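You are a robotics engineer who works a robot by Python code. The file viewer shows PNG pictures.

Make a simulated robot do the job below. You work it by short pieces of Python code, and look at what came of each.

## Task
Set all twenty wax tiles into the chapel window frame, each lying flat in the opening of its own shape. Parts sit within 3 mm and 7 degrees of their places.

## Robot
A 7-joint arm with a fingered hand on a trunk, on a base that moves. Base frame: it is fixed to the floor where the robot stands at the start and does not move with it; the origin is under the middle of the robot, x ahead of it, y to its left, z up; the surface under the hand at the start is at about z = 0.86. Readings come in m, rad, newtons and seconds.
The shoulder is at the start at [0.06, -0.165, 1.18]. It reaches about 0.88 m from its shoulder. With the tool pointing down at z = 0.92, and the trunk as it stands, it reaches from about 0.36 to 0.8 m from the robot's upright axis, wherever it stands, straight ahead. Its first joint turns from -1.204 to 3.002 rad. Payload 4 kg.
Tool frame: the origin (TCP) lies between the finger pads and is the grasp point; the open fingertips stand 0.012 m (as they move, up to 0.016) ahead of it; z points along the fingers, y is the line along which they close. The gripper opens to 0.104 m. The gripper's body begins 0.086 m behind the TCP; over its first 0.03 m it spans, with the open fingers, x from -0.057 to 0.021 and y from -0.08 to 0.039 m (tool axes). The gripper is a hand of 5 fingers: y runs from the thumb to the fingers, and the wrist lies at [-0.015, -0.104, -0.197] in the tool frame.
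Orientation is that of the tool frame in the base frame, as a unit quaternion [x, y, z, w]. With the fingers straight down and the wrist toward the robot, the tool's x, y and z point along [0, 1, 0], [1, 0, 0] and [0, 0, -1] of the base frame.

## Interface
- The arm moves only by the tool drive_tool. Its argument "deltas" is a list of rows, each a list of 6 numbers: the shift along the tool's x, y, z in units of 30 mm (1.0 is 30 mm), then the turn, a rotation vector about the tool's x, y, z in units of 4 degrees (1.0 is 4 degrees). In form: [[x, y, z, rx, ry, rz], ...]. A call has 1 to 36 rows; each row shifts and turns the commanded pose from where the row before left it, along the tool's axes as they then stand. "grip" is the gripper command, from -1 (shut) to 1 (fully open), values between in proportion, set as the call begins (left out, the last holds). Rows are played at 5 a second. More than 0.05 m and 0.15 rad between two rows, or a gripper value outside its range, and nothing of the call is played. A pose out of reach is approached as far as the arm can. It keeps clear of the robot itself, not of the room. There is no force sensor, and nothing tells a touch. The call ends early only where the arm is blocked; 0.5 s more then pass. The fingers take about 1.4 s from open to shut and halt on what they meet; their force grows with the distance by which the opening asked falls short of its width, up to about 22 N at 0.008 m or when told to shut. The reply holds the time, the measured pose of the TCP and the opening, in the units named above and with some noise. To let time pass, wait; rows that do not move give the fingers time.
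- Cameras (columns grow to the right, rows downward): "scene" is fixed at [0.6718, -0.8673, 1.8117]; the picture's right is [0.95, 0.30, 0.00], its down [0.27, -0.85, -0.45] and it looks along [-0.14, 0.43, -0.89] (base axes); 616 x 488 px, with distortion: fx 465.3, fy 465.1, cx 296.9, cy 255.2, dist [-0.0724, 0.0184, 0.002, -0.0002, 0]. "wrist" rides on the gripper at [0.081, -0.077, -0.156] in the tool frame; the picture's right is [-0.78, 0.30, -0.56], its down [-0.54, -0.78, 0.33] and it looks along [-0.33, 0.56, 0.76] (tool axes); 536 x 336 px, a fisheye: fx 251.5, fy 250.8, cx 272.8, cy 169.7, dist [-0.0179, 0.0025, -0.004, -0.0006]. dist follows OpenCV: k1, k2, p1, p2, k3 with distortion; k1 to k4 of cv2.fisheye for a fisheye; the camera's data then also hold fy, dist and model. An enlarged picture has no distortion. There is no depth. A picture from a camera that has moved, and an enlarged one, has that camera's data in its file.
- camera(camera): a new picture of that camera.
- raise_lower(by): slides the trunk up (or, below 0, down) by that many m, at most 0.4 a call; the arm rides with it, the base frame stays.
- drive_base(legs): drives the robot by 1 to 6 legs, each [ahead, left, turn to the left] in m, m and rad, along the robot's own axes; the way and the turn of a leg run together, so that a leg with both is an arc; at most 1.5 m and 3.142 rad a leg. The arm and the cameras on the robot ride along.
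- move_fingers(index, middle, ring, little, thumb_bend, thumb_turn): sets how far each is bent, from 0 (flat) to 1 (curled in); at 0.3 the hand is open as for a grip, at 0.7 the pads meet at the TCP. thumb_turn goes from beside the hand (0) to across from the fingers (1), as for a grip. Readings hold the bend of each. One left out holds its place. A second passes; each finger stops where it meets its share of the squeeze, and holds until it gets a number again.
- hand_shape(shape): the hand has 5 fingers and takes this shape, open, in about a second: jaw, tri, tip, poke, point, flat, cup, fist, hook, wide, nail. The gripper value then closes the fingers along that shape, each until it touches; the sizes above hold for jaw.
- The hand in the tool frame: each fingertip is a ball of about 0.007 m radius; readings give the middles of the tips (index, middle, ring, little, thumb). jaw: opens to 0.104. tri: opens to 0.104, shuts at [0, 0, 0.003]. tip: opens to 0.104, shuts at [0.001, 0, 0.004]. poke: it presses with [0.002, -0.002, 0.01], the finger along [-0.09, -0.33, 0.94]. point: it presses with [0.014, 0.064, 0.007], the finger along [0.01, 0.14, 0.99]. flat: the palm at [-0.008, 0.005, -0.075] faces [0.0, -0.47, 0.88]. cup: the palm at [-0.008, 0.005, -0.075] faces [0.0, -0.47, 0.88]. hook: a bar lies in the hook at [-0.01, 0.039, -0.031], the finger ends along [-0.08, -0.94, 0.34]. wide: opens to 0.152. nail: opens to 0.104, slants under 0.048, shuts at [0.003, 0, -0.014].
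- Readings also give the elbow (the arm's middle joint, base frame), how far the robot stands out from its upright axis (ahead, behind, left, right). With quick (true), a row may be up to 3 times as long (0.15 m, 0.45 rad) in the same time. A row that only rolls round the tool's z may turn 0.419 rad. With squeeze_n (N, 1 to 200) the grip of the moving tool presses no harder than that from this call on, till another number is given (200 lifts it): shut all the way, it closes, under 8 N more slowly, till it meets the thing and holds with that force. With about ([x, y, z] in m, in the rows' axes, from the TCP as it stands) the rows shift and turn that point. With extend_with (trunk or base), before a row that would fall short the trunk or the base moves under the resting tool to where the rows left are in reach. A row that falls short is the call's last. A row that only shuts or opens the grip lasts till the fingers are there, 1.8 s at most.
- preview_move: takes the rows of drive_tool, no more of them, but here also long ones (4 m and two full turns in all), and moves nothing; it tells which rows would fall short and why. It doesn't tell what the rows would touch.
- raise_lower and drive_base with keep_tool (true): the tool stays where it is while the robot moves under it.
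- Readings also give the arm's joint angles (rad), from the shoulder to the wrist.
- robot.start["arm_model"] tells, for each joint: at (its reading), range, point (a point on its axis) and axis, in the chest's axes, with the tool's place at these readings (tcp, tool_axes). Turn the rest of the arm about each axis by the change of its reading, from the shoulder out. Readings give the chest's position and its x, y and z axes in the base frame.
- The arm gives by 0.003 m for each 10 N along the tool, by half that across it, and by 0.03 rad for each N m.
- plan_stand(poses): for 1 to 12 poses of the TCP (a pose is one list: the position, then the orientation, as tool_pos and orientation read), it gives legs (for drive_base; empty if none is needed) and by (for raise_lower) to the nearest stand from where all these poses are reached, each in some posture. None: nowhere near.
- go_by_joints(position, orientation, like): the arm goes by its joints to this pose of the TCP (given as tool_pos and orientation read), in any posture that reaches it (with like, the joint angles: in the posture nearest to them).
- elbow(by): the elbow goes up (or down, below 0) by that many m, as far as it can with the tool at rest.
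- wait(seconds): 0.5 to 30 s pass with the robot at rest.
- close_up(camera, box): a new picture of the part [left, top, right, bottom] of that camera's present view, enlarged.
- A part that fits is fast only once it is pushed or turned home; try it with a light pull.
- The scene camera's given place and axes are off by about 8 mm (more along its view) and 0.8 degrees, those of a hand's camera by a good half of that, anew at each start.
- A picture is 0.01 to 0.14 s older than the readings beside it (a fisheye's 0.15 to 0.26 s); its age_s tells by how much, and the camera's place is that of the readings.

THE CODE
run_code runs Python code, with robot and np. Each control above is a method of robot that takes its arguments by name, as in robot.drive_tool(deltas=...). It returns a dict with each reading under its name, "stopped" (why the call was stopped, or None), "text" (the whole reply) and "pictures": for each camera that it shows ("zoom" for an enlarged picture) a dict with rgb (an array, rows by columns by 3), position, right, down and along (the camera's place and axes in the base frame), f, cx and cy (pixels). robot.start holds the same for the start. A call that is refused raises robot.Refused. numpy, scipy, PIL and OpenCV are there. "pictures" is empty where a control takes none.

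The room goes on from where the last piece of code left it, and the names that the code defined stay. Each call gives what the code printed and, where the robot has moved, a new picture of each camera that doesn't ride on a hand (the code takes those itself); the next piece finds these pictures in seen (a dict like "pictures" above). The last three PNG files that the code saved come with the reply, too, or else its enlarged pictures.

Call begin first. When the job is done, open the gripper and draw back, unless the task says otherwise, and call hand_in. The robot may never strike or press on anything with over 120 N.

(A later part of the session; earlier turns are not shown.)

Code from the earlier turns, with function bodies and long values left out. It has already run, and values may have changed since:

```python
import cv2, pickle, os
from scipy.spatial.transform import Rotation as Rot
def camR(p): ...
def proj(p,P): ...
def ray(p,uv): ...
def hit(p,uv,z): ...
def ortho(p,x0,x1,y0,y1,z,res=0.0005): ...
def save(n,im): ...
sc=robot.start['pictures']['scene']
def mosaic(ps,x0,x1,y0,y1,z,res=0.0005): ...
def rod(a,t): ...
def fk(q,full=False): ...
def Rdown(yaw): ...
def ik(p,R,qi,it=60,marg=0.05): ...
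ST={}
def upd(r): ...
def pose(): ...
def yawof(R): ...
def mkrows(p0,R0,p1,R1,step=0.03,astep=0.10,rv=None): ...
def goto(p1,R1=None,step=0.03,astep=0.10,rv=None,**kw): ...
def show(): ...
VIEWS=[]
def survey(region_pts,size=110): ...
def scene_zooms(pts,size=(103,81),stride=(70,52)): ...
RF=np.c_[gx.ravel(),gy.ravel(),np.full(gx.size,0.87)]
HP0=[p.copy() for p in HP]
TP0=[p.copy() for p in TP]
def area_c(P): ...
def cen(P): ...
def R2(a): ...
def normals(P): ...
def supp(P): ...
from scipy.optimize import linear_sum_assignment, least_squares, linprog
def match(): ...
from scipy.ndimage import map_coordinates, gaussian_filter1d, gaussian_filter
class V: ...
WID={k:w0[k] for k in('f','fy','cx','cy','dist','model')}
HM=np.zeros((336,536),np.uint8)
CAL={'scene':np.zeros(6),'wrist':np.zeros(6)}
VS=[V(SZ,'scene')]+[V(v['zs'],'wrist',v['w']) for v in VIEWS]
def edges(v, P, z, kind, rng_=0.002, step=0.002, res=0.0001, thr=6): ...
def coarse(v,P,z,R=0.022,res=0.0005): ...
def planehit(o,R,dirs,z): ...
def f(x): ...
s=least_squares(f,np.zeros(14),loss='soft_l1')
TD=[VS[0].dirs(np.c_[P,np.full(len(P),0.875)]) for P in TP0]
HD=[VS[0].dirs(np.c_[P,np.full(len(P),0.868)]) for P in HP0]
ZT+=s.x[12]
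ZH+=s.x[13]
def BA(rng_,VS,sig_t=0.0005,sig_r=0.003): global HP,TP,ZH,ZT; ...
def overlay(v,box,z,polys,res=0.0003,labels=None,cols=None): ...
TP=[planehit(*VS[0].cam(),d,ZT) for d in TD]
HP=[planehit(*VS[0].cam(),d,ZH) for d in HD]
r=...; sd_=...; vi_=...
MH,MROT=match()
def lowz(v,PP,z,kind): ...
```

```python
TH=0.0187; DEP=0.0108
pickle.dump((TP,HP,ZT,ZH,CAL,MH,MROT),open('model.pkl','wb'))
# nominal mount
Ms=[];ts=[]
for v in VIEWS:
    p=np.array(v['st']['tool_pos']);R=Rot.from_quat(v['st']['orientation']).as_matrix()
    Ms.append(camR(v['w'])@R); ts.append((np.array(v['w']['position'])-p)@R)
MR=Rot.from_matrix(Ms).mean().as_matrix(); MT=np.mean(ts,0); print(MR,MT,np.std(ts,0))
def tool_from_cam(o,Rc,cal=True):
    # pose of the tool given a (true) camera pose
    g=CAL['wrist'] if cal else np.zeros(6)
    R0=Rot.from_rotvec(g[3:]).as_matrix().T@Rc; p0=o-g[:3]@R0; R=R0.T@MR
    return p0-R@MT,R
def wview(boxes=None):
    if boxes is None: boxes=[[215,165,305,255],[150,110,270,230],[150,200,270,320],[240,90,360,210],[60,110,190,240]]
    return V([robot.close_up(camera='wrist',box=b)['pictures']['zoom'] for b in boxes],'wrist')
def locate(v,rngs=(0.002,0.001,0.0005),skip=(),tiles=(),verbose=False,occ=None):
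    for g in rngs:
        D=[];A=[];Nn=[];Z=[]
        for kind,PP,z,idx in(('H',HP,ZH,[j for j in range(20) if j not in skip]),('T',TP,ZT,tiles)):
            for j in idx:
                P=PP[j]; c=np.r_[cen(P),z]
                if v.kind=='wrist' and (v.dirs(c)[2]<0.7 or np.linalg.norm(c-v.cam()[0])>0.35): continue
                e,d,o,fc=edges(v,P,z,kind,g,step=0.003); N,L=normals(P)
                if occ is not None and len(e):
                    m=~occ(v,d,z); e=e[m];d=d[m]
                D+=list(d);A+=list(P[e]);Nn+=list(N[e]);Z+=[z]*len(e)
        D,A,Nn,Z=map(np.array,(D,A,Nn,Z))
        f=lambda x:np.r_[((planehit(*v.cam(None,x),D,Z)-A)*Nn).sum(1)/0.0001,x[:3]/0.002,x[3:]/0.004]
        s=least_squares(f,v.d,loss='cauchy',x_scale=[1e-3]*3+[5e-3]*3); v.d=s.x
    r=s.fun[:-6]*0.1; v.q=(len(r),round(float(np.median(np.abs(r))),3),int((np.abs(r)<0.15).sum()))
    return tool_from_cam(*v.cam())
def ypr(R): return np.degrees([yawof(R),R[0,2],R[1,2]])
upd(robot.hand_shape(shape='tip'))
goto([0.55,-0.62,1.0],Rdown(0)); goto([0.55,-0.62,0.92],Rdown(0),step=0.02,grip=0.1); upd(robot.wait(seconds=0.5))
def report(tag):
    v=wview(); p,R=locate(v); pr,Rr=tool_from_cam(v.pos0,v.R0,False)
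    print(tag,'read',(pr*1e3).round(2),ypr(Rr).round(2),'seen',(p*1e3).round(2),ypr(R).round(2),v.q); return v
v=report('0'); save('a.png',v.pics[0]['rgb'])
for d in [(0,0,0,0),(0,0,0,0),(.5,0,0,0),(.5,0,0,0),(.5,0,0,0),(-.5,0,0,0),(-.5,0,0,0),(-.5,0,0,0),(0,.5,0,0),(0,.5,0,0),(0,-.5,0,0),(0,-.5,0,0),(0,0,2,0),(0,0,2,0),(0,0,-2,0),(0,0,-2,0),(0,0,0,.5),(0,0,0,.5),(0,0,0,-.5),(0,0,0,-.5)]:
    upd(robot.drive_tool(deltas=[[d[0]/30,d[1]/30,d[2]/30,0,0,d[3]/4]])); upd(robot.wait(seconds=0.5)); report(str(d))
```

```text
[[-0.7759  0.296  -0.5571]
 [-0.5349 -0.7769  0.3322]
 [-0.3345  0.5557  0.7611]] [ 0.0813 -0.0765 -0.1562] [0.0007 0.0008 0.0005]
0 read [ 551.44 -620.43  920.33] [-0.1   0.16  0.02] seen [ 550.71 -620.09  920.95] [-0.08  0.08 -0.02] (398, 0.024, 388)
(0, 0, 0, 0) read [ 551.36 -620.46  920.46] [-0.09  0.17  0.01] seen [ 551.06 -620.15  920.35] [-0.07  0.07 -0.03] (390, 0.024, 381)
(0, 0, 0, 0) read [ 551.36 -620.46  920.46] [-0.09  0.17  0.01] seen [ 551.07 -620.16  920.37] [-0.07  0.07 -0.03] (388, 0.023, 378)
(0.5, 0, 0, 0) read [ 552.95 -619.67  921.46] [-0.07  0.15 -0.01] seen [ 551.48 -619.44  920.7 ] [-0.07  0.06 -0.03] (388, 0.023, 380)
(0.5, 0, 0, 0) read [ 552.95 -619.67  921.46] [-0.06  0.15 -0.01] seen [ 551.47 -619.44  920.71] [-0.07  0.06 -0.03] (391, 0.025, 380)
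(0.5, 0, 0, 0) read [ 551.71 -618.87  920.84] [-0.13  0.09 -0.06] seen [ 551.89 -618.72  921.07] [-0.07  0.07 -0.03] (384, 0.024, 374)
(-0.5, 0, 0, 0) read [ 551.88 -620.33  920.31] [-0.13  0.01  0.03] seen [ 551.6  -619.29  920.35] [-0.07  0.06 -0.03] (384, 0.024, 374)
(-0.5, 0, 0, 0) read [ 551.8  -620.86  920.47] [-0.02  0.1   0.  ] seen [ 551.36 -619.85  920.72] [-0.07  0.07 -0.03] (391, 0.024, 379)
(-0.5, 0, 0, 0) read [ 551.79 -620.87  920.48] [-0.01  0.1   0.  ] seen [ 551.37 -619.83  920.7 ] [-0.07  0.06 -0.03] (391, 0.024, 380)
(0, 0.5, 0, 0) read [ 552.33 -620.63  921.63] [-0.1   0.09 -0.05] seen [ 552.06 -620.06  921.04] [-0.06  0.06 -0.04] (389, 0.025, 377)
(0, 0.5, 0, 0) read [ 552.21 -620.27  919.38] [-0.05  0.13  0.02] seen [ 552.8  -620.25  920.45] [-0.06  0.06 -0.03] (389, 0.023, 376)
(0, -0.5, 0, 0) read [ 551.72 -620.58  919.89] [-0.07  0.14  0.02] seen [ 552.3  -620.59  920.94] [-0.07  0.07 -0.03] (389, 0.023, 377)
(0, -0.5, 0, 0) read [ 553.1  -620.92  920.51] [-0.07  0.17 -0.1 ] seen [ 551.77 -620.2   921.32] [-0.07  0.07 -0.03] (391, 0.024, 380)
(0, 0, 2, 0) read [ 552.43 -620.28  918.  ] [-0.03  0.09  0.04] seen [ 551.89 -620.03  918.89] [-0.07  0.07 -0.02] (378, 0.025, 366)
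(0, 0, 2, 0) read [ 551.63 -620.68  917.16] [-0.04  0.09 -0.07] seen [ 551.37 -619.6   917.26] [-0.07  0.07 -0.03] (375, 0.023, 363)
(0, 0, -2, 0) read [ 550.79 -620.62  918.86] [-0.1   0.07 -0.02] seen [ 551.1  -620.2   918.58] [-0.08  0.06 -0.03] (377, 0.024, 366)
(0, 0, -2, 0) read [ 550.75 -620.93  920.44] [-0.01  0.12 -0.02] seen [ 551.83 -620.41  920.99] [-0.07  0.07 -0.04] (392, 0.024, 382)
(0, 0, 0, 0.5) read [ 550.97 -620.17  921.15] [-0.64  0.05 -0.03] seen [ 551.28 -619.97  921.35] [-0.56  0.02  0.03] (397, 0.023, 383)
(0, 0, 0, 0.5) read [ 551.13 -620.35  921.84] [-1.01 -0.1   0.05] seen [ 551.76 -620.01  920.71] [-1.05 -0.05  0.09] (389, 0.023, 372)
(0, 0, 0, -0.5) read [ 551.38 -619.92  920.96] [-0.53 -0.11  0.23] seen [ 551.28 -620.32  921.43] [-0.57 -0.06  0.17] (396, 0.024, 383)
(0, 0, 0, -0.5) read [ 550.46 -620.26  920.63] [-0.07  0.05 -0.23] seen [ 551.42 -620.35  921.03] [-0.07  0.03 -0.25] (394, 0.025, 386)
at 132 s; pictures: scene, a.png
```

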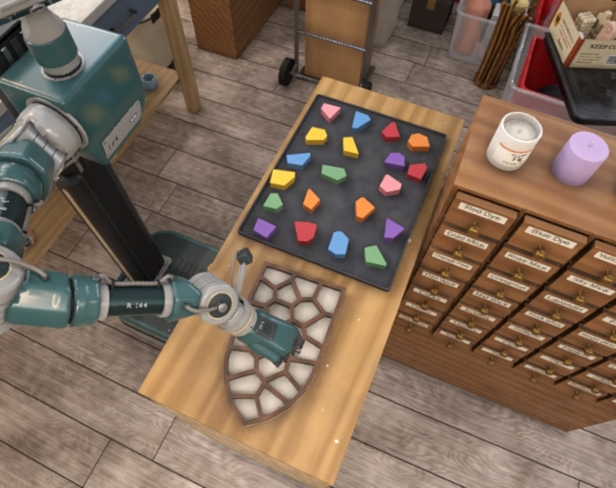

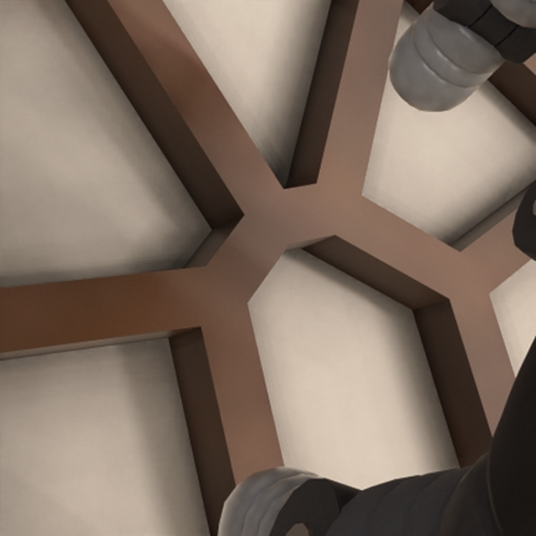

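```python
for by in (-0.002,-0.002,-0.001,-0.005,0.003,0.007):
    try:
        upd(robot.raise_lower(by=by)); upd(robot.wait(seconds=0.5)); report('trunk %.3f'%by); print('    ',ST['chest position'],ST['clock'])
    except robot.Refused as e: print(by,e)
for g in (-0.2,-0.25,-0.3,-0.35):
    upd(robot.drive_tool(deltas=[[0]*6],grip=g)); upd(robot.wait(seconds=0.5)); v=report('grip %.2f'%g); print('   ',ST['grip_width'],ST['fingertips'][0],ST['fingertips'][4],ST['bend'])
save('a.png',v.pics[0]['rgb'])
def szoom(P,half=(52,41)):
    u,vv=proj(sc,np.array(P)); return robot.close_up(camera='scene',box=[int(u-half[0]),int(vv-half[1]),int(u+half[0]),int(vv+half[1])])['pictures']['zoom']
z=szoom(pose()[0]); save('b.png',z['rgb'])
```

```text
trunk -0.002 read [ 552.08 -619.84  919.12] [-0.03  0.03 -0.17] seen [ 551.47 -620.14  919.53] [-0.07  0.03 -0.25] (384, 0.023, 374)
     [-0.0012, -0.334, 1.1809] 132.8
trunk -0.002 read [ 552.62 -619.04  917.04] [-0.03  0.12 -0.24] seen [ 551.6  -620.16  917.54] [-0.07  0.03 -0.26] (369, 0.023, 359)
     [-0.0013, -0.3333, 1.1759] 134.0
trunk -0.001 read [ 549.54 -620.01  915.94] [-0.07 -0.04 -0.17] seen [ 551.55 -619.98  915.89] [-0.08  0.02 -0.26] (370, 0.025, 360)
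     [-0.0013, -0.3333, 1.1759] 135.3
trunk -0.005 read [ 551.33 -619.08  910.77] [-0.09  0.01 -0.15] seen [ 551.56 -619.89  911.19] [-0.07  0.03 -0.26] (348, 0.022, 337)
     [-0.0002, -0.3328, 1.17] 136.7
trunk 0.003 read [ 550.66 -621.13  912.77] [-0.13 -0.07 -0.3 ] seen [ 551.24 -620.43  913.47] [-0.08  0.03 -0.26] (359, 0.022, 350)
     [-0.0001, -0.335, 1.1747] 138.0
trunk 0.007 read [ 551.25 -619.96  921.42] [-0.05  0.07 -0.2 ] seen [ 551.46 -620.59  921.03] [-0.08  0.02 -0.25] (393, 0.024, 385)
     [-0.0009, -0.3353, 1.178] 139.2
grip -0.20 read [ 551.34 -619.96  921.41] [-0.05  0.06 -0.2 ] seen [ 551.43 -620.49  921.08] [-0.07  0.03 -0.25] (394, 0.024, 378)
    0.0431 [0.001, 0.0276, 0.0039] [0.0005, -0.0292, 0.0032] [0.54, 0.93, 0.95, 0.96, 0.53, 1.0]
grip -0.25 read [ 551.34 -619.97  921.41] [-0.05  0.06 -0.2 ] seen [ 551.44 -620.49  921.1 ] [-0.07  0.03 -0.25] (395, 0.025, 384)
    0.0405 [-0.0004, 0.0256, 0.0044] [-0.0002, -0.0272, 0.0027] [0.55, 0.93, 0.95, 0.96, 0.54, 1.0]
grip -0.30 read [ 551.35 -619.96  921.42] [-0.05  0.06 -0.2 ] seen [ 551.44 -620.49  921.1 ] [-0.07  0.03 -0.25] (398, 0.025, 378)
    0.0353 [0.0004, 0.0261, 0.0035] [0.0007, -0.0254, 0.0033] [0.55, 0.93, 0.95, 0.96, 0.57, 1.0]
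grip -0.35 read [ 551.34 -619.96  921.41] [-0.05  0.06 -0.2 ] seen [ 551.44 -620.49  921.1 ] [-0.07  0.03 -0.25] (395, 0.023, 376)
    0.0337 [0.0001, 0.0239, 0.0039] [0.0001, -0.025, 0.0028] [0.56, 0.93, 0.95, 0.96, 0.57, 1.0]
at 145 s; pictures: scene, a.png, b.png
```

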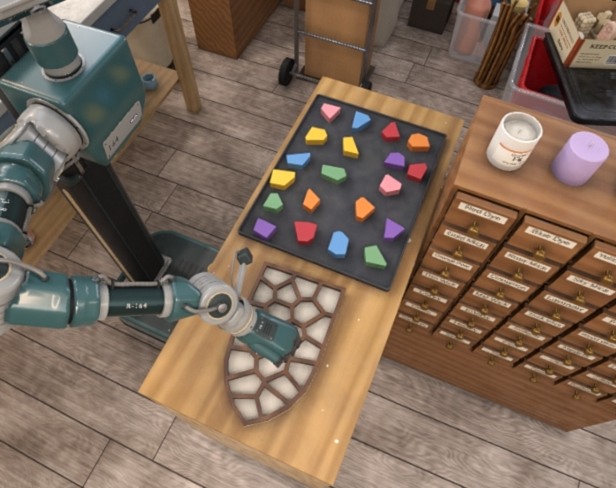

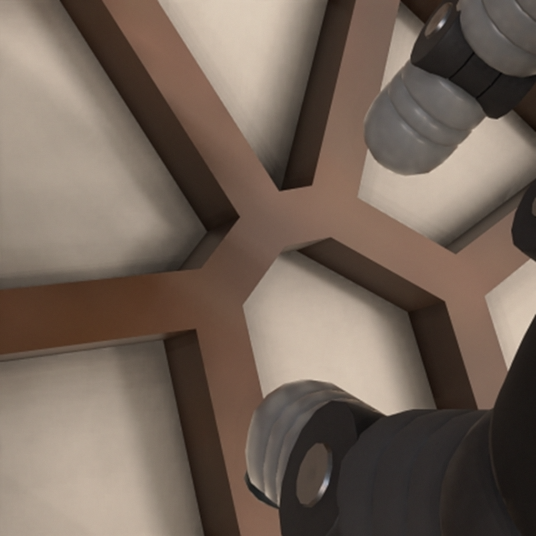

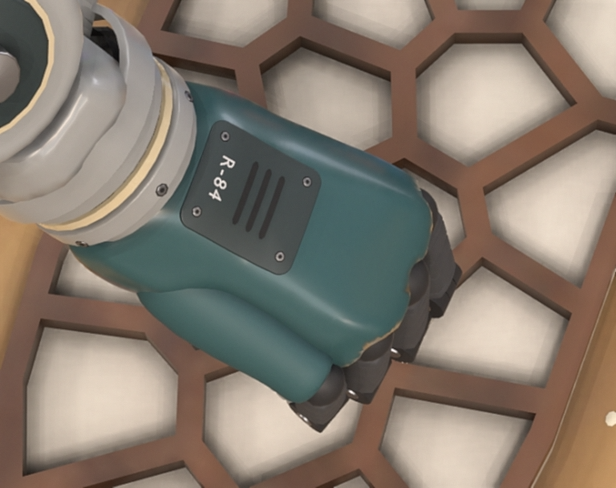

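```python
def pix(v,pic,P):
    c=v.dirs(np.asarray(P,float)); return np.stack([pic['f']*c[...,0]/c[...,2]+pic['cx'],pic['f']*c[...,1]/c[...,2]+pic['cy']],-1)
ims=[]
for sh,g in (('tip',-0.35),('tri',-0.35)):
    upd(robot.hand_shape(shape=sh)); upd(robot.drive_tool(deltas=[[0]*6],grip=g)); F=[]
    upd(robot.wait(seconds=0.6)); F=np.array(ST['fingertips']); print(F)
    v=wview([[205,160,315,270]]); p,R=tool_from_cam(*v.cam()); pic=v.pics[0]; im=pic['rgb'].copy()
    for k in (0,1,4):
        c=p+R@F[k]; u=pix(v,pic,c); rad=pic['f']*0.007/np.linalg.norm(c-v.cam()[0])
        cv2.circle(im,tuple(int(a) for a in u),int(rad),(0,255,0),1); cv2.line(im,tuple(int(a) for a in u),tuple(int(a) for a in pix(v,pic,c+R[:,2]*0.005)),(255,0,0),1)
    ims.append(im)
save('a.png',np.hstack(ims))
print('cal shift in tool axes',CAL['wrist'][:3]@MR)
```

```text
[[ 0.      0.0238  0.0041]
 [-0.0084 -0.0044 -0.047 ]
 [-0.0257 -0.0067 -0.0548]
 [-0.0372 -0.0078 -0.0616]
 [-0.0001 -0.0245  0.0036]]
[[ 0.0092  0.0239  0.0038]
 [-0.0091  0.0244  0.0044]
 [-0.0257 -0.0067 -0.0548]
 [-0.0356 -0.0077 -0.061 ]
 [-0.0003 -0.0247  0.0029]]
cal shift in tool axes [ 0.0011 -0.0022  0.003 ]
at 152 s; pictures: scene, a.png
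```

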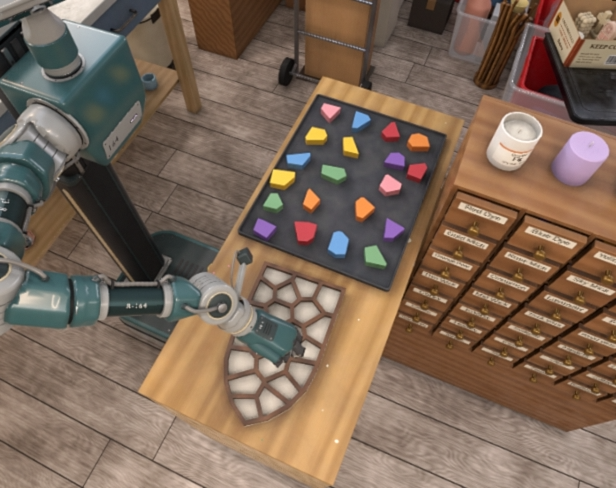

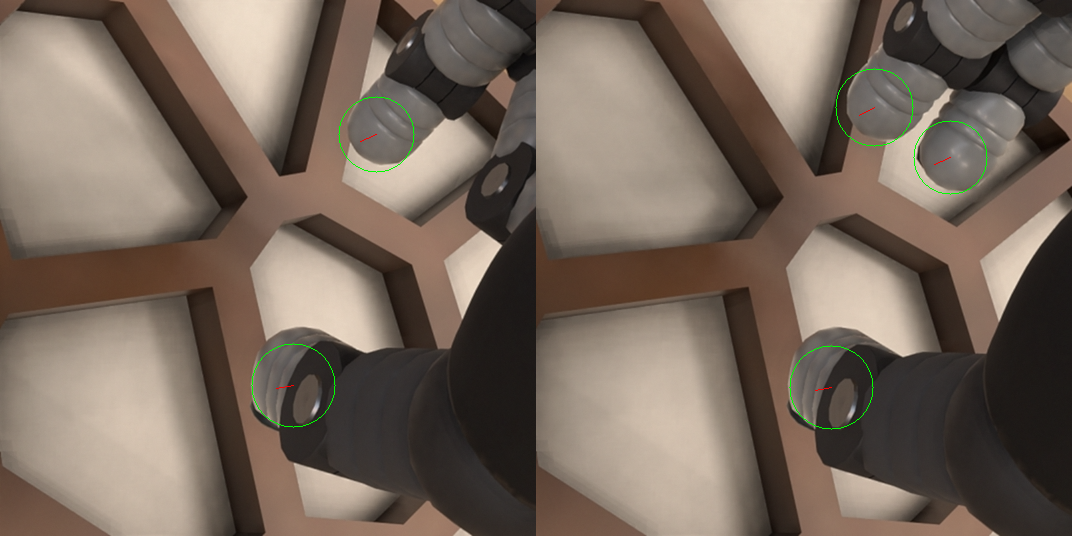

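```python
def Rx(a): return Rot.from_euler('x',a,degrees=True).as_matrix()
def Ry(a): return Rot.from_euler('y',a,degrees=True).as_matrix()
upd(robot.hand_shape(shape='tip')); goto([0.55,-0.62,1.0],Rdown(0),grip=-0.3)
TV=[]
for p,R in [([0.55,-0.52,1.0],Rx(-50)@Rdown(0)),([0.55,-0.56,1.0],Rx(-25)@Rdown(0)),([0.57,-0.60,0.98],Rx(25)@Rdown(0)),([0.57,-0.62,0.98],Ry(25)@Rdown(0)),([0.57,-0.62,0.99],Ry(-20)@Rdown(0))]:
    goto(p,R); show(); survey(RF); TV.append(VIEWS[-1])
    if len(TV)==1:
        pp,RR=pose(); z=szoom(pp-RR[:,2]*0.025); im=z['rgb'].copy(); vs=V([z],'scene'); F=np.array(ST['fingertips'])
        for k in (0,4):
            c=pp+RR@F[k]; u=pix(vs,z,c); cv2.circle(im,tuple(int(a) for a in u),int(z['f']*0.007/np.linalg.norm(c-vs.cam()[0])),(0,255,0),1)
        save('a.png',cv2.resize(im,None,fx=1.8,fy=1.8,interpolation=cv2.INTER_CUBIC))
goto([0.55,-0.62,1.0],Rdown(0))
for t in TV:
    v=V(t['zs'],'wrist')
    try:
        p,R=locate(v,(0.004,0.002,0.001,0.0005),tiles=range(20)); pr,Rr=tool_from_cam(v.pos0,v.R0,False); print(v.q,((p-pr)*1e3).round(2),Rr[:,2]); VS.append(v)
    except Exception as e: print(e)
```

```text
t 156.0 p [ 0.5486 -0.5483  0.9996] yaw 0.1 tilt [  0.38 -34.23] w 0.0367 q [-1.152, 2.564, 1.025, 1.943, 0.942, -1.475, 1.126] base [-0.0021, -0.3285, -0.102] chest z 1.1785
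t 157.6 p [ 0.5503 -0.5617  1.0007] yaw 0.3 tilt [ -0.17 -24.43] w 0.0367 q [-1.114, 2.435, 1.014, 1.951, 1.011, -1.288, 1.11] base [-0.0021, -0.3285, -0.102] chest z 1.1824
t 160.4 p [ 0.5709 -0.5996  0.979 ] yaw -0.2 tilt [ 0.11 24.43] w 0.0367 q [-1.018, 2.136, 0.728, 1.7, 1.97, -0.431, 0.464] base [-0.0021, -0.3285, -0.102] chest z 1.1796
t 162.9 p [ 0.569  -0.6182  0.981 ] yaw -0.1 tilt [-24.13  -0.06] w 0.0367 q [-0.995, 2.519, 0.658, 1.398, 2.075, -0.974, 0.379] base [-0.0021, -0.3285, -0.102] chest z 1.178
t 165.5 p [ 0.5701 -0.6202  0.9907] yaw -0.2 tilt [19.71 -0.11] w 0.0367 q [-0.941, 2.098, 0.654, 2.012, 0.52, -0.623, 1.536] base [-0.0021, -0.3285, -0.102] chest z 1.1797
(533, 0.034, 520) [ 0.58  0.34 -0.21] [ 0.0046 -0.5963 -0.8027]
(625, 0.026, 603) [ 0.95 -0.1  -1.46] [-0.0024 -0.4267 -0.9044]
(460, 0.023, 452) [ 0.18 -0.62  0.79] [-0.0009  0.4255 -0.9049]
(540, 0.023, 517) [-0.2   0.66 -0.34] [-0.4231  0.0024 -0.9061]
(541, 0.019, 522) [1.05 0.53 0.77] [ 0.3431 -0.0013 -0.9393]
at 167 s; pictures: scene, a.png
```

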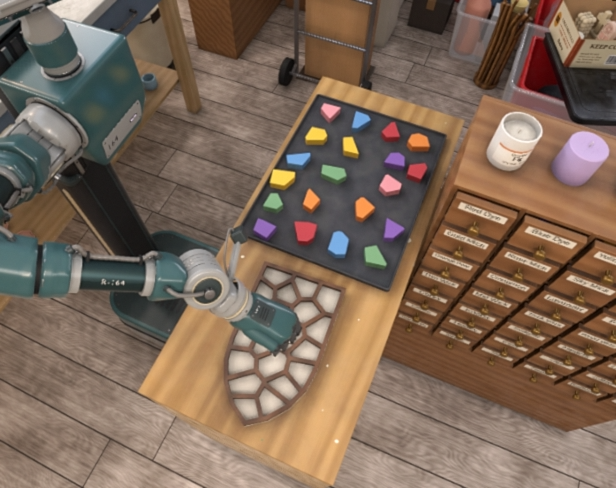

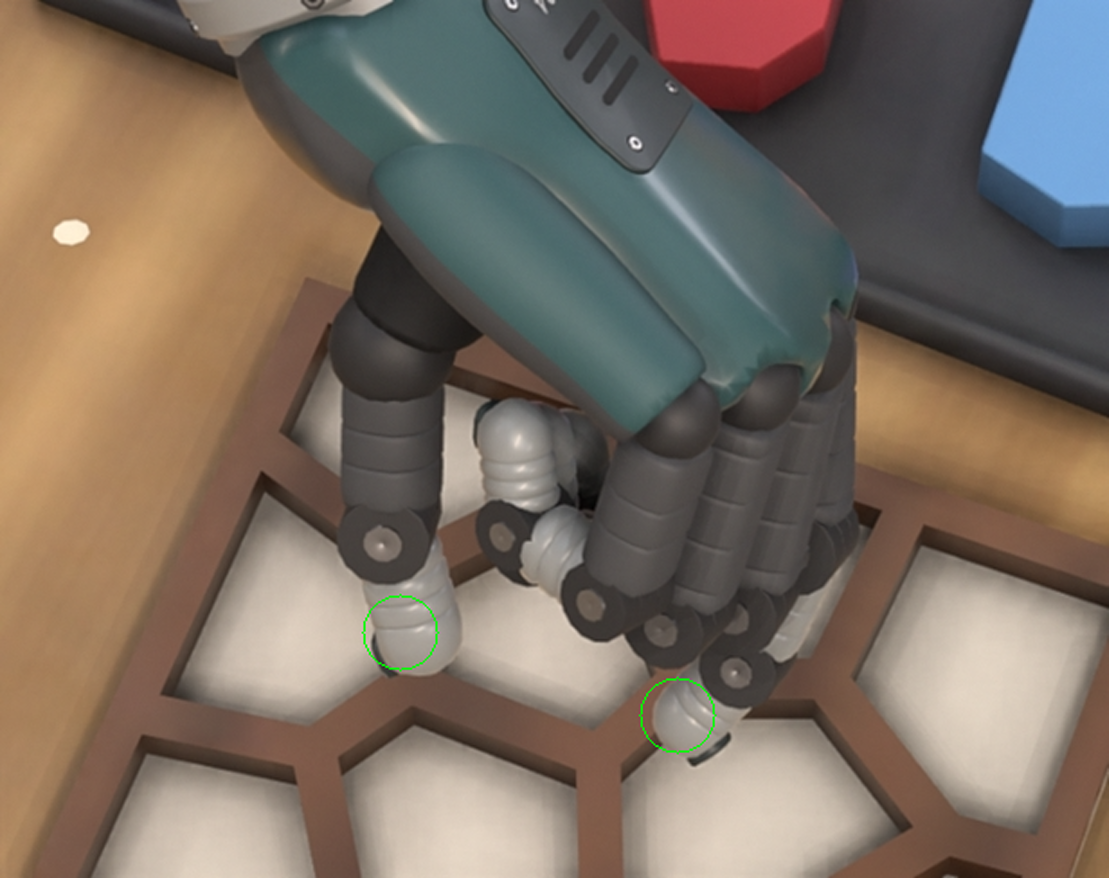

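```python
for g in (0.001,0.0007): r,vi_,sd_=BA(g,VS)
print(sd_[6:], 'cal shift in tool axes',CAL['wrist'][:3]@MR)
TC=[cen(P) for P in TP]; TL=[P-c for P,c in zip(TP,TC)]
def clear(Pw,j):
    N,L=normals(HP[j]); return ((HP[j]*N).sum(1)-(Pw@N.T).max(0)),L
GOAL=[]
for i in range(20):
    j=MH[i]
    def f(x):
        c,L=clear(TL[i]@R2(x[2]).T+x[:2],j); 
        N,L=normals(HP[j]); Pw=TL[i]@R2(x[2]).T+x[:2]; Nt,Lt=normals(Pw); out=[]
        for k in range(len(Pw)):
            m=np.argmax(N@Nt[k])
            if Lt[k]>0.008 and N[m]@Nt[k]>0.995:
                for t in (0.15,0.85): out.append((HP[j][m]-(Pw[k]*(1-t)+Pw[(k+1)%len(Pw)]*t))@N[m]-x[3])
            else: out+=[0,0]
        return np.array(out)*1e3
    s=least_squares(f,np.r_[cen(HP[j]),MROT[i],0.0008],x_scale=[1e-3,1e-3,0.02,1e-3]); GOAL.append(s.x[:3])
    c,L=clear(TL[i]@R2(s.x[2]).T+s.x[:2],j); print(i,j,s.x[:2],'%.1f'%np.degrees(s.x[2]),'gap %.2f'%(s.x[3]*1e3),'res %.2f'%np.abs(s.fun).max(),(c*1e3).round(2))
GOAL=np.array(GOAL); GP=[TL[i]@R2(GOAL[i,2]).T+GOAL[i,:2] for i in range(20)]
def ballhit(P,o,d,r):
    # ball of radius r coming from far along -d toward o; returns centre, normal, distance of contact from nearest corner
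    N,L=normals(P); best=None
    for k in range(len(P)):
        a=N[k]@d
        if a>1e-3:
            t=((P[k]-o)@N[k]+r)/a; c=o+t*d; e=(P[(k+1)%len(P)]-P[k])/L[k]; s=(c-P[k])@e
            if 0<=s<=L[k] and (best is None or t>best[0]): best=(t,N[k],min(s,L[k]-s),k)
    return best
GR=[]
for i in range(20):
    G=[]
    for th in np.radians(np.arange(0,180,3)):
        d=np.array([np.cos(th),np.sin(th)]); n=np.array([-d[1],d[0]])
        for off in np.arange(-0.008,0.0081,0.001):
            a=ballhit(TL[i],n*off,d,0.0065); b=ballhit(TL[i],n*off,-d,0.0065)
            if a is None or b is None or min(a[2],b[2])<0.003: continue
            an=np.degrees(np.arccos(np.clip([a[1]@d,-b[1]@d],-1,1)))
            if an.max()<30: G.append(dict(th=th,off=off,an=an.max(),mar=min(a[2],b[2]),c=n*off+d*(a[0]-b[0])/2,w=a[0]+b[0]-0.013,e=(a[3],b[3])))
    GR.append(G); s=''
    for e in sorted({tuple(sorted(g['e'])) for g in G}):
        g=min([g for g in G if tuple(sorted(g['e']))==e],key=lambda g:g['an']+1000*abs(g['off'])+1500*max(0,0.006-g['mar']))
        s+=' | %s th%d an%.0f off%.0f mar%.0f w%.0f'%(e,np.degrees(g['th']),g['an'],g['off']*1e3,g['mar']*1e3,g['w']*1e3)
    print(i,s)
```

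```text
12181 med res mm 0.036 [ 0.0024 -0.0048 -0.0079 -0.0132  0.0038  0.001  -0.0034  0.0021  0.0009  0.0016  0.0069  0.0029  0.886   0.8825]
11868 med res mm 0.034 [ 0.0024 -0.0049 -0.008  -0.0132  0.0038  0.001  -0.0034  0.0021  0.0008  0.0016  0.0069  0.0029  0.886   0.8825]
[0.0003 0.0002 0.0004 0.0008 0.0008 0.0008 0.0005 0.0005] cal shift in tool axes [ 0.0013 -0.0022  0.0032]
0 14 [ 0.6087 -0.6499] 8.9 gap 0.71 res 0.08 [0.6  0.65 0.46 0.67 0.72]
1 7 [ 0.6181 -0.5511] 173.1 gap 0.73 res 0.21 [0.71 0.75 0.66 0.57 0.62]
2 1 [ 0.563 -0.467] 61.6 gap 0.69 res 0.11 [ 0.54  0.62  0.69  0.57 -0.24]
3 5 [ 0.5801 -0.5218] 31.0 gap 0.71 res 0.07 [0.73 0.61 0.65 0.7  0.69 0.68]
4 9 [ 0.5635 -0.5823] 43.5 gap 0.68 res 0.10 [0.69 0.55 0.58 0.61 0.74 0.6 ]
5 16 [ 0.5867 -0.6885] -139.9 gap 0.68 res 0.02 [0.65 0.67 0.65 0.67]
6 4 [ 0.4779 -0.5102] -95.9 gap 0.65 res 0.32 [0.57 0.74 0.24 0.52 0.57]
7 8 [ 0.4808 -0.5642] -84.9 gap 0.56 res 0.46 [0.74 0.12 0.61 0.41 0.38]
8 0 [ 0.4913 -0.4616] -27.7 gap 0.69 res 0.32 [0.71 0.67 0.24 0.69 0.59]
9 17 [ 0.5114 -0.7077] 28.2 gap 0.50 res 0.35 [0.12 0.78 0.38 0.35 0.68]
10 6 [ 0.526  -0.5441] 145.0 gap 0.68 res 0.13 [0.63 0.66 0.69 0.59 0.65 0.61]
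11 2 [ 0.6178 -0.4779] -100.5 gap 0.62 res 0.09 [0.63 0.51 0.61 0.57 0.59]
12 19 [ 0.5305 -0.7497] 52.0 gap 0.71 res 0.08 [-0.06  0.74  0.62  0.73  0.64]
13 12 [ 0.52   -0.6125] -23.8 gap 0.73 res 0.24 [0.61 0.72 0.74 0.63 0.21 0.6 ]
14 18 [ 0.5693 -0.7255] -115.1 gap 0.67 res 0.09 [0.56 0.67 0.59 0.68]
15 3 [ 0.5286 -0.4954] -134.7 gap 0.73 res 0.11 [0.6  0.66 0.8  0.66 0.64]
16 15 [ 0.4844 -0.6679] 97.0 gap 0.74 res 0.19 [0.66 0.79 0.54 0.69 0.73 0.64]
17 13 [ 0.5487 -0.652 ] -51.2 gap 0.76 res 0.19 [0.61 0.72 0.75 0.66 0.62 0.52 0.69]
18 10 [ 0.6071 -0.6048] -123.0 gap 0.65 res 0.08 [0.13 0.56 0.69 0.56 0.68]
19 11 [ 0.4734 -0.6141] 99.7 gap 0.70 res 0.10 [0.59 0.68 0.63 0.66 0.75]
0  | (0, 2) th69 an21 off0 mar17 w39 | (1, 3) th168 an8 off0 mar8 w43
1  | (0, 3) th90 an10 off5 mar6 w58 | (1, 4) th165 an19 off0 mar13 w37 | (2, 4) th21 an17 off5 mar5 w42
2  | (0, 2) th36 an11 off-2 mar6 w41 | (1, 3) th105 an6 off-7 mar3 w52 | (1, 4) th132 an24 off0 mar8 w43 | (2, 4) th0 an26 off0 mar9 w39
3  | (0, 3) th6 an17 off0 mar6 w51 | (1, 3) th33 an12 off-1 mar6 w52 | (1, 4) th59 an17 off5 mar6 w49 | (2, 4) th93 an16 off-4 mar6 w43 | (2, 5) th117 an9 off0 mar6 w44
4  | (0, 3) th33 an1 off-6 mar5 w56 | (1, 4) th99 an9 off0 mar14 w42 | (2, 5) th168 an3 off0 mar8 w48 | (3, 5) th12 an21 off6 mar6 w47
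5  | (0, 2) th102 an11 off2 mar6 w49 | (1, 3) th24 an7 off0 mar16 w30
6  | (0, 2) th177 an14 off0 mar13 w44 | (1, 3) th75 an18 off-4 mar6 w39 | (1, 4) th102 an9 off0 mar7 w38
7  | (0, 2) th174 an7 off0 mar8 w41 | (0, 3) th27 an27 off8 mar3 w48 | (1, 3) th57 an25 off-5 mar6 w52 | (1, 4) th99 an17 off0 mar8 w44 | (2, 4) th141 an26 off-3 mar6 w40
8  | (0, 2) th6 an22 off-3 mar6 w51 | (0, 3) th29 an5 off7 mar4 w61 | (1, 4) th105 an10 off0 mar11 w35 | (2, 4) th141 an26 off-5 mar6 w36
9  | (0, 3) th87 an8 off0 mar17 w35 | (1, 3) th123 an28 off-8 mar4 w41 | (1, 4) th165 an24 off3 mar6 w61 | (2, 4) th18 an11 off4 mar6 w58
10  | (0, 2) th144 an26 off0 mar7 w47 | (0, 3) th174 an6 off-1 mar6 w48 | (1, 4) th59 an5 off0 mar9 w44 | (2, 4) th93 an28 off-3 mar6 w44 | (2, 5) th119 an1 off0 mar3 w50
11  | (0, 3) th96 an3 off0 mar11 w44 | (1, 3) th126 an28 off-6 mar6 w44 | (1, 4) th171 an17 off0 mar11 w51 | (2, 4) th12 an4 off8 mar5 w56
12  | (0, 2) th171 an11 off0 mar9 w33 | (0, 3) th29 an28 off4 mar6 w33 | (1, 3) th63 an8 off-3 mar6 w39 | (2, 4) th141 an25 off-8 mar4 w43
13  | (0, 3) th153 an1 off-6 mar6 w43 | (1, 3) th174 an23 off0 mar6 w40 | (1, 4) th36 an22 off0 mar7 w42 | (2, 4) th72 an14 off-7 mar6 w49 | (2, 5) th99 an15 off7 mar3 w57 | (3, 5) th123 an29 off-8 mar3 w47
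14  | (0, 3) th87 an17 off0 mar10 w45 | (1, 4) th168 an20 off0 mar14 w37
15  | (0, 2) th66 an26 off0 mar6 w42 | (0, 3) th99 an8 off1 mar6 w43 | (1, 3) th126 an23 off-8 mar6 w43 | (1, 4) th159 an13 off0 mar6 w40 | (2, 4) th18 an26 off0 mar7 w39
16  | (0, 3) th93 an8 off-7 mar5 w52 | (0, 4) th102 an2 off1 mar6 w52 | (1, 4) th126 an22 off-2 mar5 w52 | (2, 5) th14 an12 off0 mar17 w45
17  | (0, 3) th0 an3 off0 mar17 w39 | (1, 4) th63 an9 off0 mar7 w53 | (1, 5) th84 an14 off8 mar4 w57 | (2, 5) th99 an10 off-1 mar3 w60 | (2, 6) th119 an11 off0 mar5 w60
18  | (0, 3) th29 an12 off0 mar9 w38 | (1, 3) th69 an29 off-2 mar6 w40 | (1, 4) th108 an14 off0 mar5 w46
19  | (0, 2) th75 an3 off0 mar13 w36 | (0, 3) th96 an22 off8 mar3 w38 | (1, 4) th171 an9 off0 mar15 w44
at 167 s; pictures: none, as the robot has not moved
```

```python
def edgecheck(kind,i):
    P=(TP if kind=='T' else HP)[i]; z=ZT if kind=='T' else ZH; out={}
    for vi,v in enumerate(VS):
        c=np.r_[cen(P),z]
        if v.kind=='wrist' and (v.dirs(c)[2]<0.6 or np.linalg.norm(c-v.cam()[0])>0.42): continue
        e,d,o,fc=edges(v,P,z,kind,0.0015,step=0.002)
        for k in set(e): out.setdefault(k,[]).append('%d:%.2f/%.2f'%(vi,np.median(o[e==k])*1e3,np.std(o[e==k])*1e3))
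    for k in sorted(out): print(kind,i,k,' '.join(out[k]))
for a in [('H',17),('T',9),('H',8),('T',7)]: edgecheck(*a)
ims=[]
for i in (9,7,6,8,13,1):
    c=TC[i]; a=overlay(VS[0],(c[0]-.036,c[0]+.036,c[1]-.036,c[1]+.036),ZT,[TP[i]],0.0002)[:360,:360]
    c=GOAL[i,:2]; b=overlay(VS[0],(c[0]-.036,c[0]+.036,c[1]-.036,c[1]+.036),ZH,[HP[MH[i]],GP[i]],0.0002,cols=[(0,255,255),(255,0,0)])[:360,:360]
    ims.append(np.hstack([a,b]))
save('a.png',np.vstack([np.hstack(ims[k:k+2]) for k in (0,2,4)]))
save('b.png',np.hstack([VS[k].ortho(0.36,0.46,-0.42,-0.15,0.877,0.0003) for k in (0,1,3,12)]))
```

```text
H 17 0 7:0.94/0.06 8:0.90/0.07 9:-0.22/0.17 10:0.85/0.07 11:0.77/0.02 13:0.93/0.06 14:0.93/0.06 17:0.00/0.08
H 17 1 0:-1.37/0.08 7:0.04/0.01 8:0.00/0.01 9:0.02/0.05 10:-0.01/0.01 11:-0.04/0.01 13:0.01/0.03 17:-0.02/0.49
H 17 2 7:-0.02/0.02 9:0.02/0.40 11:0.05/0.00 13:-0.01/0.01 17:0.00/0.01
H 17 3 7:-0.00/0.03 8:-0.03/0.07 9:-0.02/0.05 10:0.05/0.11 11:-0.03/0.36 13:0.02/0.02 14:0.01/0.00 15:-0.01/0.31 17:0.01/0.41
H 17 4 0:0.06/0.03 7:-0.03/0.04 8:-0.02/0.02 9:0.36/0.39 10:-0.02/0.01 11:0.05/0.05 13:0.02/0.08 14:-0.05/0.04 15:-0.04/0.02 17:0.01/0.26
T 9 0 0:0.09/0.03 3:-0.04/0.20 4:0.04/0.04 5:-0.04/0.05 6:-0.18/0.03 12:0.10/0.06
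T 9 1 0:0.06/0.03 3:-0.05/0.01 4:0.07/0.02 5:-0.01/0.01 6:-0.09/0.10 12:0.04/0.09
T 9 2 0:-0.04/0.02 3:-0.06/0.03 4:-0.22/0.68 5:-0.01/0.02 6:0.10/0.03 12:0.13/0.01
T 9 3 0:-0.02/0.02 3:0.05/0.01 5:-0.05/0.22 6:-0.13/0.25 12:0.11/0.03
T 9 4 0:0.09/0.02 3:-0.00/0.02 4:-0.05/0.02 5:-0.04/0.02 12:-0.00/0.07
H 8 0 0:-0.01/0.06 2:-1.18/0.22 9:0.03/0.13 11:-0.81/0.08 12:-0.88/0.37 13:0.03/0.03 14:0.04/0.03 16:-0.02/0.03 17:0.01/0.34
H 8 1 0:-0.43/0.88 1:0.82/0.00 2:-0.09/0.44 9:0.79/0.03 12:0.08/0.34 13:0.76/0.04 14:0.75/0.03 17:0.79/0.04
H 8 2 1:0.00/0.28 2:0.78/0.45 9:-0.01/0.03 10:0.03/0.27 12:0.17/0.25 13:-0.00/0.19 14:0.00/0.02 16:0.01/0.05 17:-0.94/0.21
H 8 3 0:-0.01/0.03 1:-0.04/0.00 2:0.75/0.57 7:-0.61/0.22 9:-0.02/0.02 10:-0.03/0.54 11:-0.95/0.45 12:0.25/0.07 13:0.01/0.01 14:0.01/0.01 15:-0.98/0.46 17:0.01/0.02
H 8 4 0:0.06/0.02 2:-0.35/0.23 9:-0.00/0.02 10:-0.01/0.02 15:-0.68/0.28 16:0.03/0.01 17:-0.03/0.63
T 7 0 2:-0.02/0.02 4:0.02/0.03
T 7 1 0:0.04/0.03 2:0.03/0.03 4:-0.22/0.53
T 7 2 0:-0.12/0.17 2:0.01/0.02 4:0.07/0.03
T 7 3 0:0.03/0.02 2:0.07/0.01 4:-0.09/0.02
T 7 4 0:0.09/0.04 2:0.01/0.01 4:-0.15/0.20
at 167 s; pictures: a.png, b.png
```

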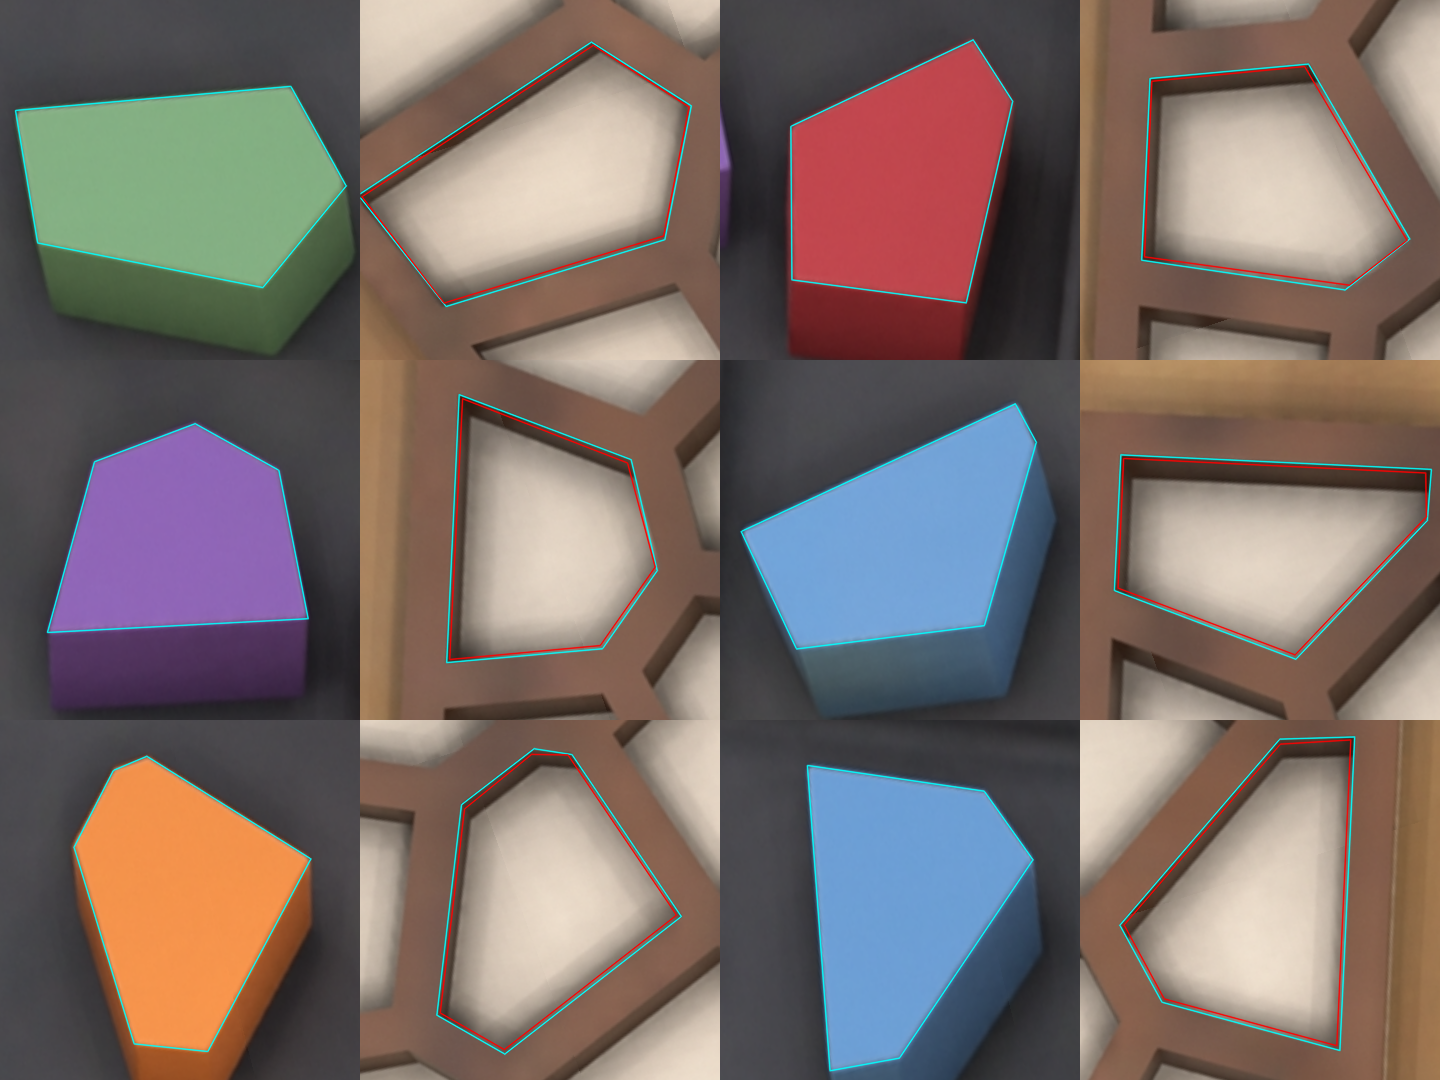

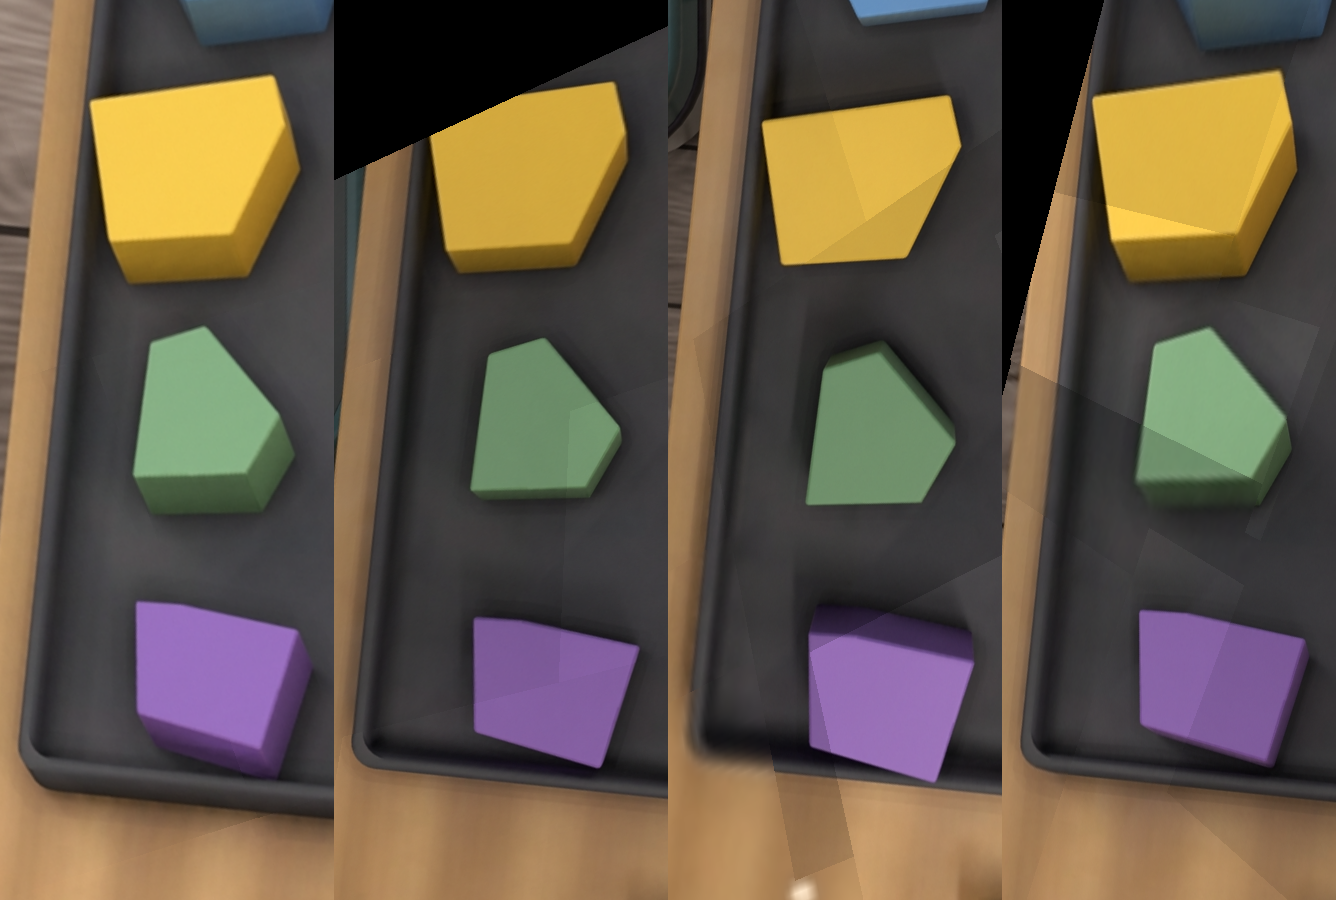

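```python
def _sample(s,P,mask=True):
    c=s.dirs(P); out=np.full(c.shape,np.nan); cz=np.maximum(c[...,2],1e-3); best=np.zeros(c.shape[:-1])
    for p in s.pics:
        u=p['f']*c[...,0]/cz+p['cx']; v=p['f']*c[...,1]/cz+p['cy']; h,w=p['rgb'].shape[:2]
        m=(u>1.5)&(u<w-2.5)&(v>1.5)&(v<h-2.5)&(p['f']>best)
        if P.ndim==4: m=m&m.all((1,2))[:,None,None]
        if m.any():
            uu,vv=u[m],v[m]; u0=uu.astype(int); v0=vv.astype(int); a=(uu-u0)[:,None]; b=(vv-v0)[:,None]; I=p['rgb']
            out[m]=(I[v0,u0]*(1-a)+I[v0,u0+1]*a)*(1-b)+(I[v0+1,u0]*(1-a)+I[v0+1,u0+1]*a)*b; best[m]=p['f']
    if mask and s.kind=='wrist':
        uv=proj(WID,c); ui=np.clip(uv[...,0],0,535).astype(int); vi=np.clip(uv[...,1],0,335).astype(int)
        out[(getattr(s,'hm',HM)[vi,ui]>0)|(c[...,2]<0.5)]=np.nan
    return out
V.sample=_sample
HM0=HM.copy(); HMtip=HM.copy(); cv2.fillPoly(HMtip,[np.array([(268,186),(285,165),(340,130),(340,260),(262,262),(250,240),(262,222),(300,226),(300,195),(282,197)])],1)
for v in VS[13:]: v.hm=HMtip
def shift_edges(P,off):
    N,L=normals(P); c=(P*N).sum(1)+off; Q=P.copy()
    for k in range(len(P)):
        A=np.array([N[k-1],N[k]]); Q[k]=P[k]+np.linalg.solve(A.T@A+0.003*np.eye(2),A.T@np.array([off[k-1],off[k]]))
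    return Q
for kind,PP,z in(('T',TP,ZT),('H',HP,ZH)):
    for i,P in enumerate(PP):
        E=[];O=[]
        for v in VS:
            c=np.r_[cen(P),z]
            if v.kind=='wrist' and (v.dirs(c)[2]<0.6 or np.linalg.norm(c-v.cam()[0])>0.42): continue
            e,d,o,fc=edges(v,P,z,kind,0.0015,step=0.002); E+=list(e);O+=list(o)
        E=np.array(E);O=np.array(O); off=np.zeros(len(P))
        for k in set(E):
            o=O[E==k]; off[k]=o[np.argmax((np.abs(o[:,None]-o[None])<0.00015).sum(1))]
        if np.abs(off).max()>0.00015: print(kind,i,(off*1e3).round(2)); PP[i]=shift_edges(P,off*(np.abs(off)>0.00015))
for g in (0.0007,0.0007): r,vi_,sd_=BA(g,VS)
TC=[cen(P) for P in TP]; TL=[P-c for P,c in zip(TP,TC)]; GOAL=[]
for i in range(20):
    j=MH[i]
    def f(x):
        N,L=normals(HP[j]); Pw=TL[i]@R2(x[2]).T+x[:2]; Nt,Lt=normals(Pw); out=[]
        for k in range(len(Pw)):
            m=np.argmax(N@Nt[k])
            if Lt[k]>0.008 and N[m]@Nt[k]>0.995:
                for t in (0.15,0.85): out.append((HP[j][m]-(Pw[k]*(1-t)+Pw[(k+1)%len(Pw)]*t))@N[m]-x[3])
            else: out+=[0,0]
        return np.array(out)*1e3
    s=least_squares(f,np.r_[cen(HP[j]),MROT[i],0.0008],x_scale=[1e-3,1e-3,0.02,1e-3]); GOAL.append(s.x[:3])
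    c,L=clear(TL[i]@R2(s.x[2]).T+s.x[:2],j); print(i,j,s.x[:2],'%.1f'%np.degrees(s.x[2]),'gap %.2f'%(s.x[3]*1e3),'res %.2f'%np.abs(s.fun).max(),(c*1e3).round(2))
GOAL=np.array(GOAL); GP=[TL[i]@R2(GOAL[i,2]).T+GOAL[i,:2] for i in range(20)]
pickle.dump((TP,HP,ZT,ZH,CAL,MH,GOAL),open('model.pkl','wb'))
im=overlay(VS[0],(0.34,0.82,-0.44,0.12),0.877,[],0.0005); save('a.png',im)
```

```text
T 2 [ 0.04  0.06  0.05 -0.24  0.02]
H 4 [-0.03  0.02  0.21 -0.01 -0.08]
H 8 [-0.05  0.7   0.04  0.07 -0.03]
H 17 [ 0.88  0.05 -0.02 -0.05 -0.04]
H 19 [ 0.52  0.02 -0.04 -0.01  0.02]
11821 med res mm 0.034 [ 0.0024 -0.0049 -0.0081 -0.0132  0.0038  0.001  -0.0035  0.0021  0.0008  0.0016  0.0069  0.0029  0.8859  0.8825]
11840 med res mm 0.034 [ 0.0023 -0.0049 -0.0081 -0.0132  0.0038  0.001  -0.0035  0.0021  0.0008  0.0016  0.0068  0.0029  0.8859  0.8825]
0 14 [ 0.6086 -0.6499] 8.9 gap 0.71 res 0.08 [0.6  0.65 0.45 0.67 0.71]
1 7 [ 0.6181 -0.5511] 173.1 gap 0.73 res 0.21 [0.71 0.75 0.66 0.57 0.61]
2 1 [ 0.5629 -0.467 ] 61.6 gap 0.68 res 0.11 [ 0.55  0.62  0.69  0.58 -0.21]
3 5 [ 0.5801 -0.5218] 31.0 gap 0.71 res 0.07 [0.73 0.61 0.65 0.69 0.69 0.68]
4 9 [ 0.5634 -0.5823] 43.4 gap 0.68 res 0.08 [0.7  0.63 0.59 0.61 0.73 0.6 ]
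5 16 [ 0.5866 -0.6886] -139.9 gap 0.68 res 0.02 [0.65 0.68 0.65 0.68]
6 4 [ 0.4779 -0.5102] -95.7 gap 0.67 res 0.11 [0.53 0.7  0.59 0.53 0.67]
7 8 [ 0.4809 -0.5644] -85.2 gap 0.69 res 0.09 [0.7  0.61 0.68 0.67 0.65]
8 0 [ 0.4912 -0.4615] -27.7 gap 0.69 res 0.30 [0.71 0.67 0.28 0.69 0.59]
9 17 [ 0.511 -0.708] 28.3 gap 0.71 res 0.03 [0.73 0.67 0.69 0.73 0.68]
10 6 [ 0.5259 -0.5441] 145.0 gap 0.68 res 0.12 [0.63 0.64 0.69 0.59 0.66 0.63]
11 2 [ 0.6177 -0.4779] -100.5 gap 0.62 res 0.10 [0.62 0.49 0.61 0.56 0.59]
12 19 [ 0.5305 -0.7498] 51.9 gap 0.71 res 0.23 [0.4  0.74 0.64 0.71 0.64]
13 12 [ 0.5199 -0.6125] -23.8 gap 0.73 res 0.22 [0.61 0.71 0.75 0.62 0.23 0.61]
14 18 [ 0.5692 -0.7255] -115.1 gap 0.68 res 0.08 [0.57 0.68 0.59 0.67]
15 3 [ 0.5285 -0.4954] -134.7 gap 0.73 res 0.12 [0.59 0.67 0.8  0.67 0.64]
16 15 [ 0.4843 -0.6679] 97.0 gap 0.75 res 0.24 [0.67 0.79 0.54 0.67 0.72 0.67]
17 13 [ 0.5486 -0.652 ] -51.2 gap 0.75 res 0.19 [0.61 0.72 0.73 0.67 0.63 0.55 0.7 ]
18 10 [ 0.607  -0.6049] -123.0 gap 0.65 res 0.08 [0.13 0.56 0.69 0.56 0.67]
19 11 [ 0.4734 -0.6141] 99.7 gap 0.70 res 0.09 [0.61 0.68 0.62 0.66 0.75]
at 167 s; pictures: a.png
```

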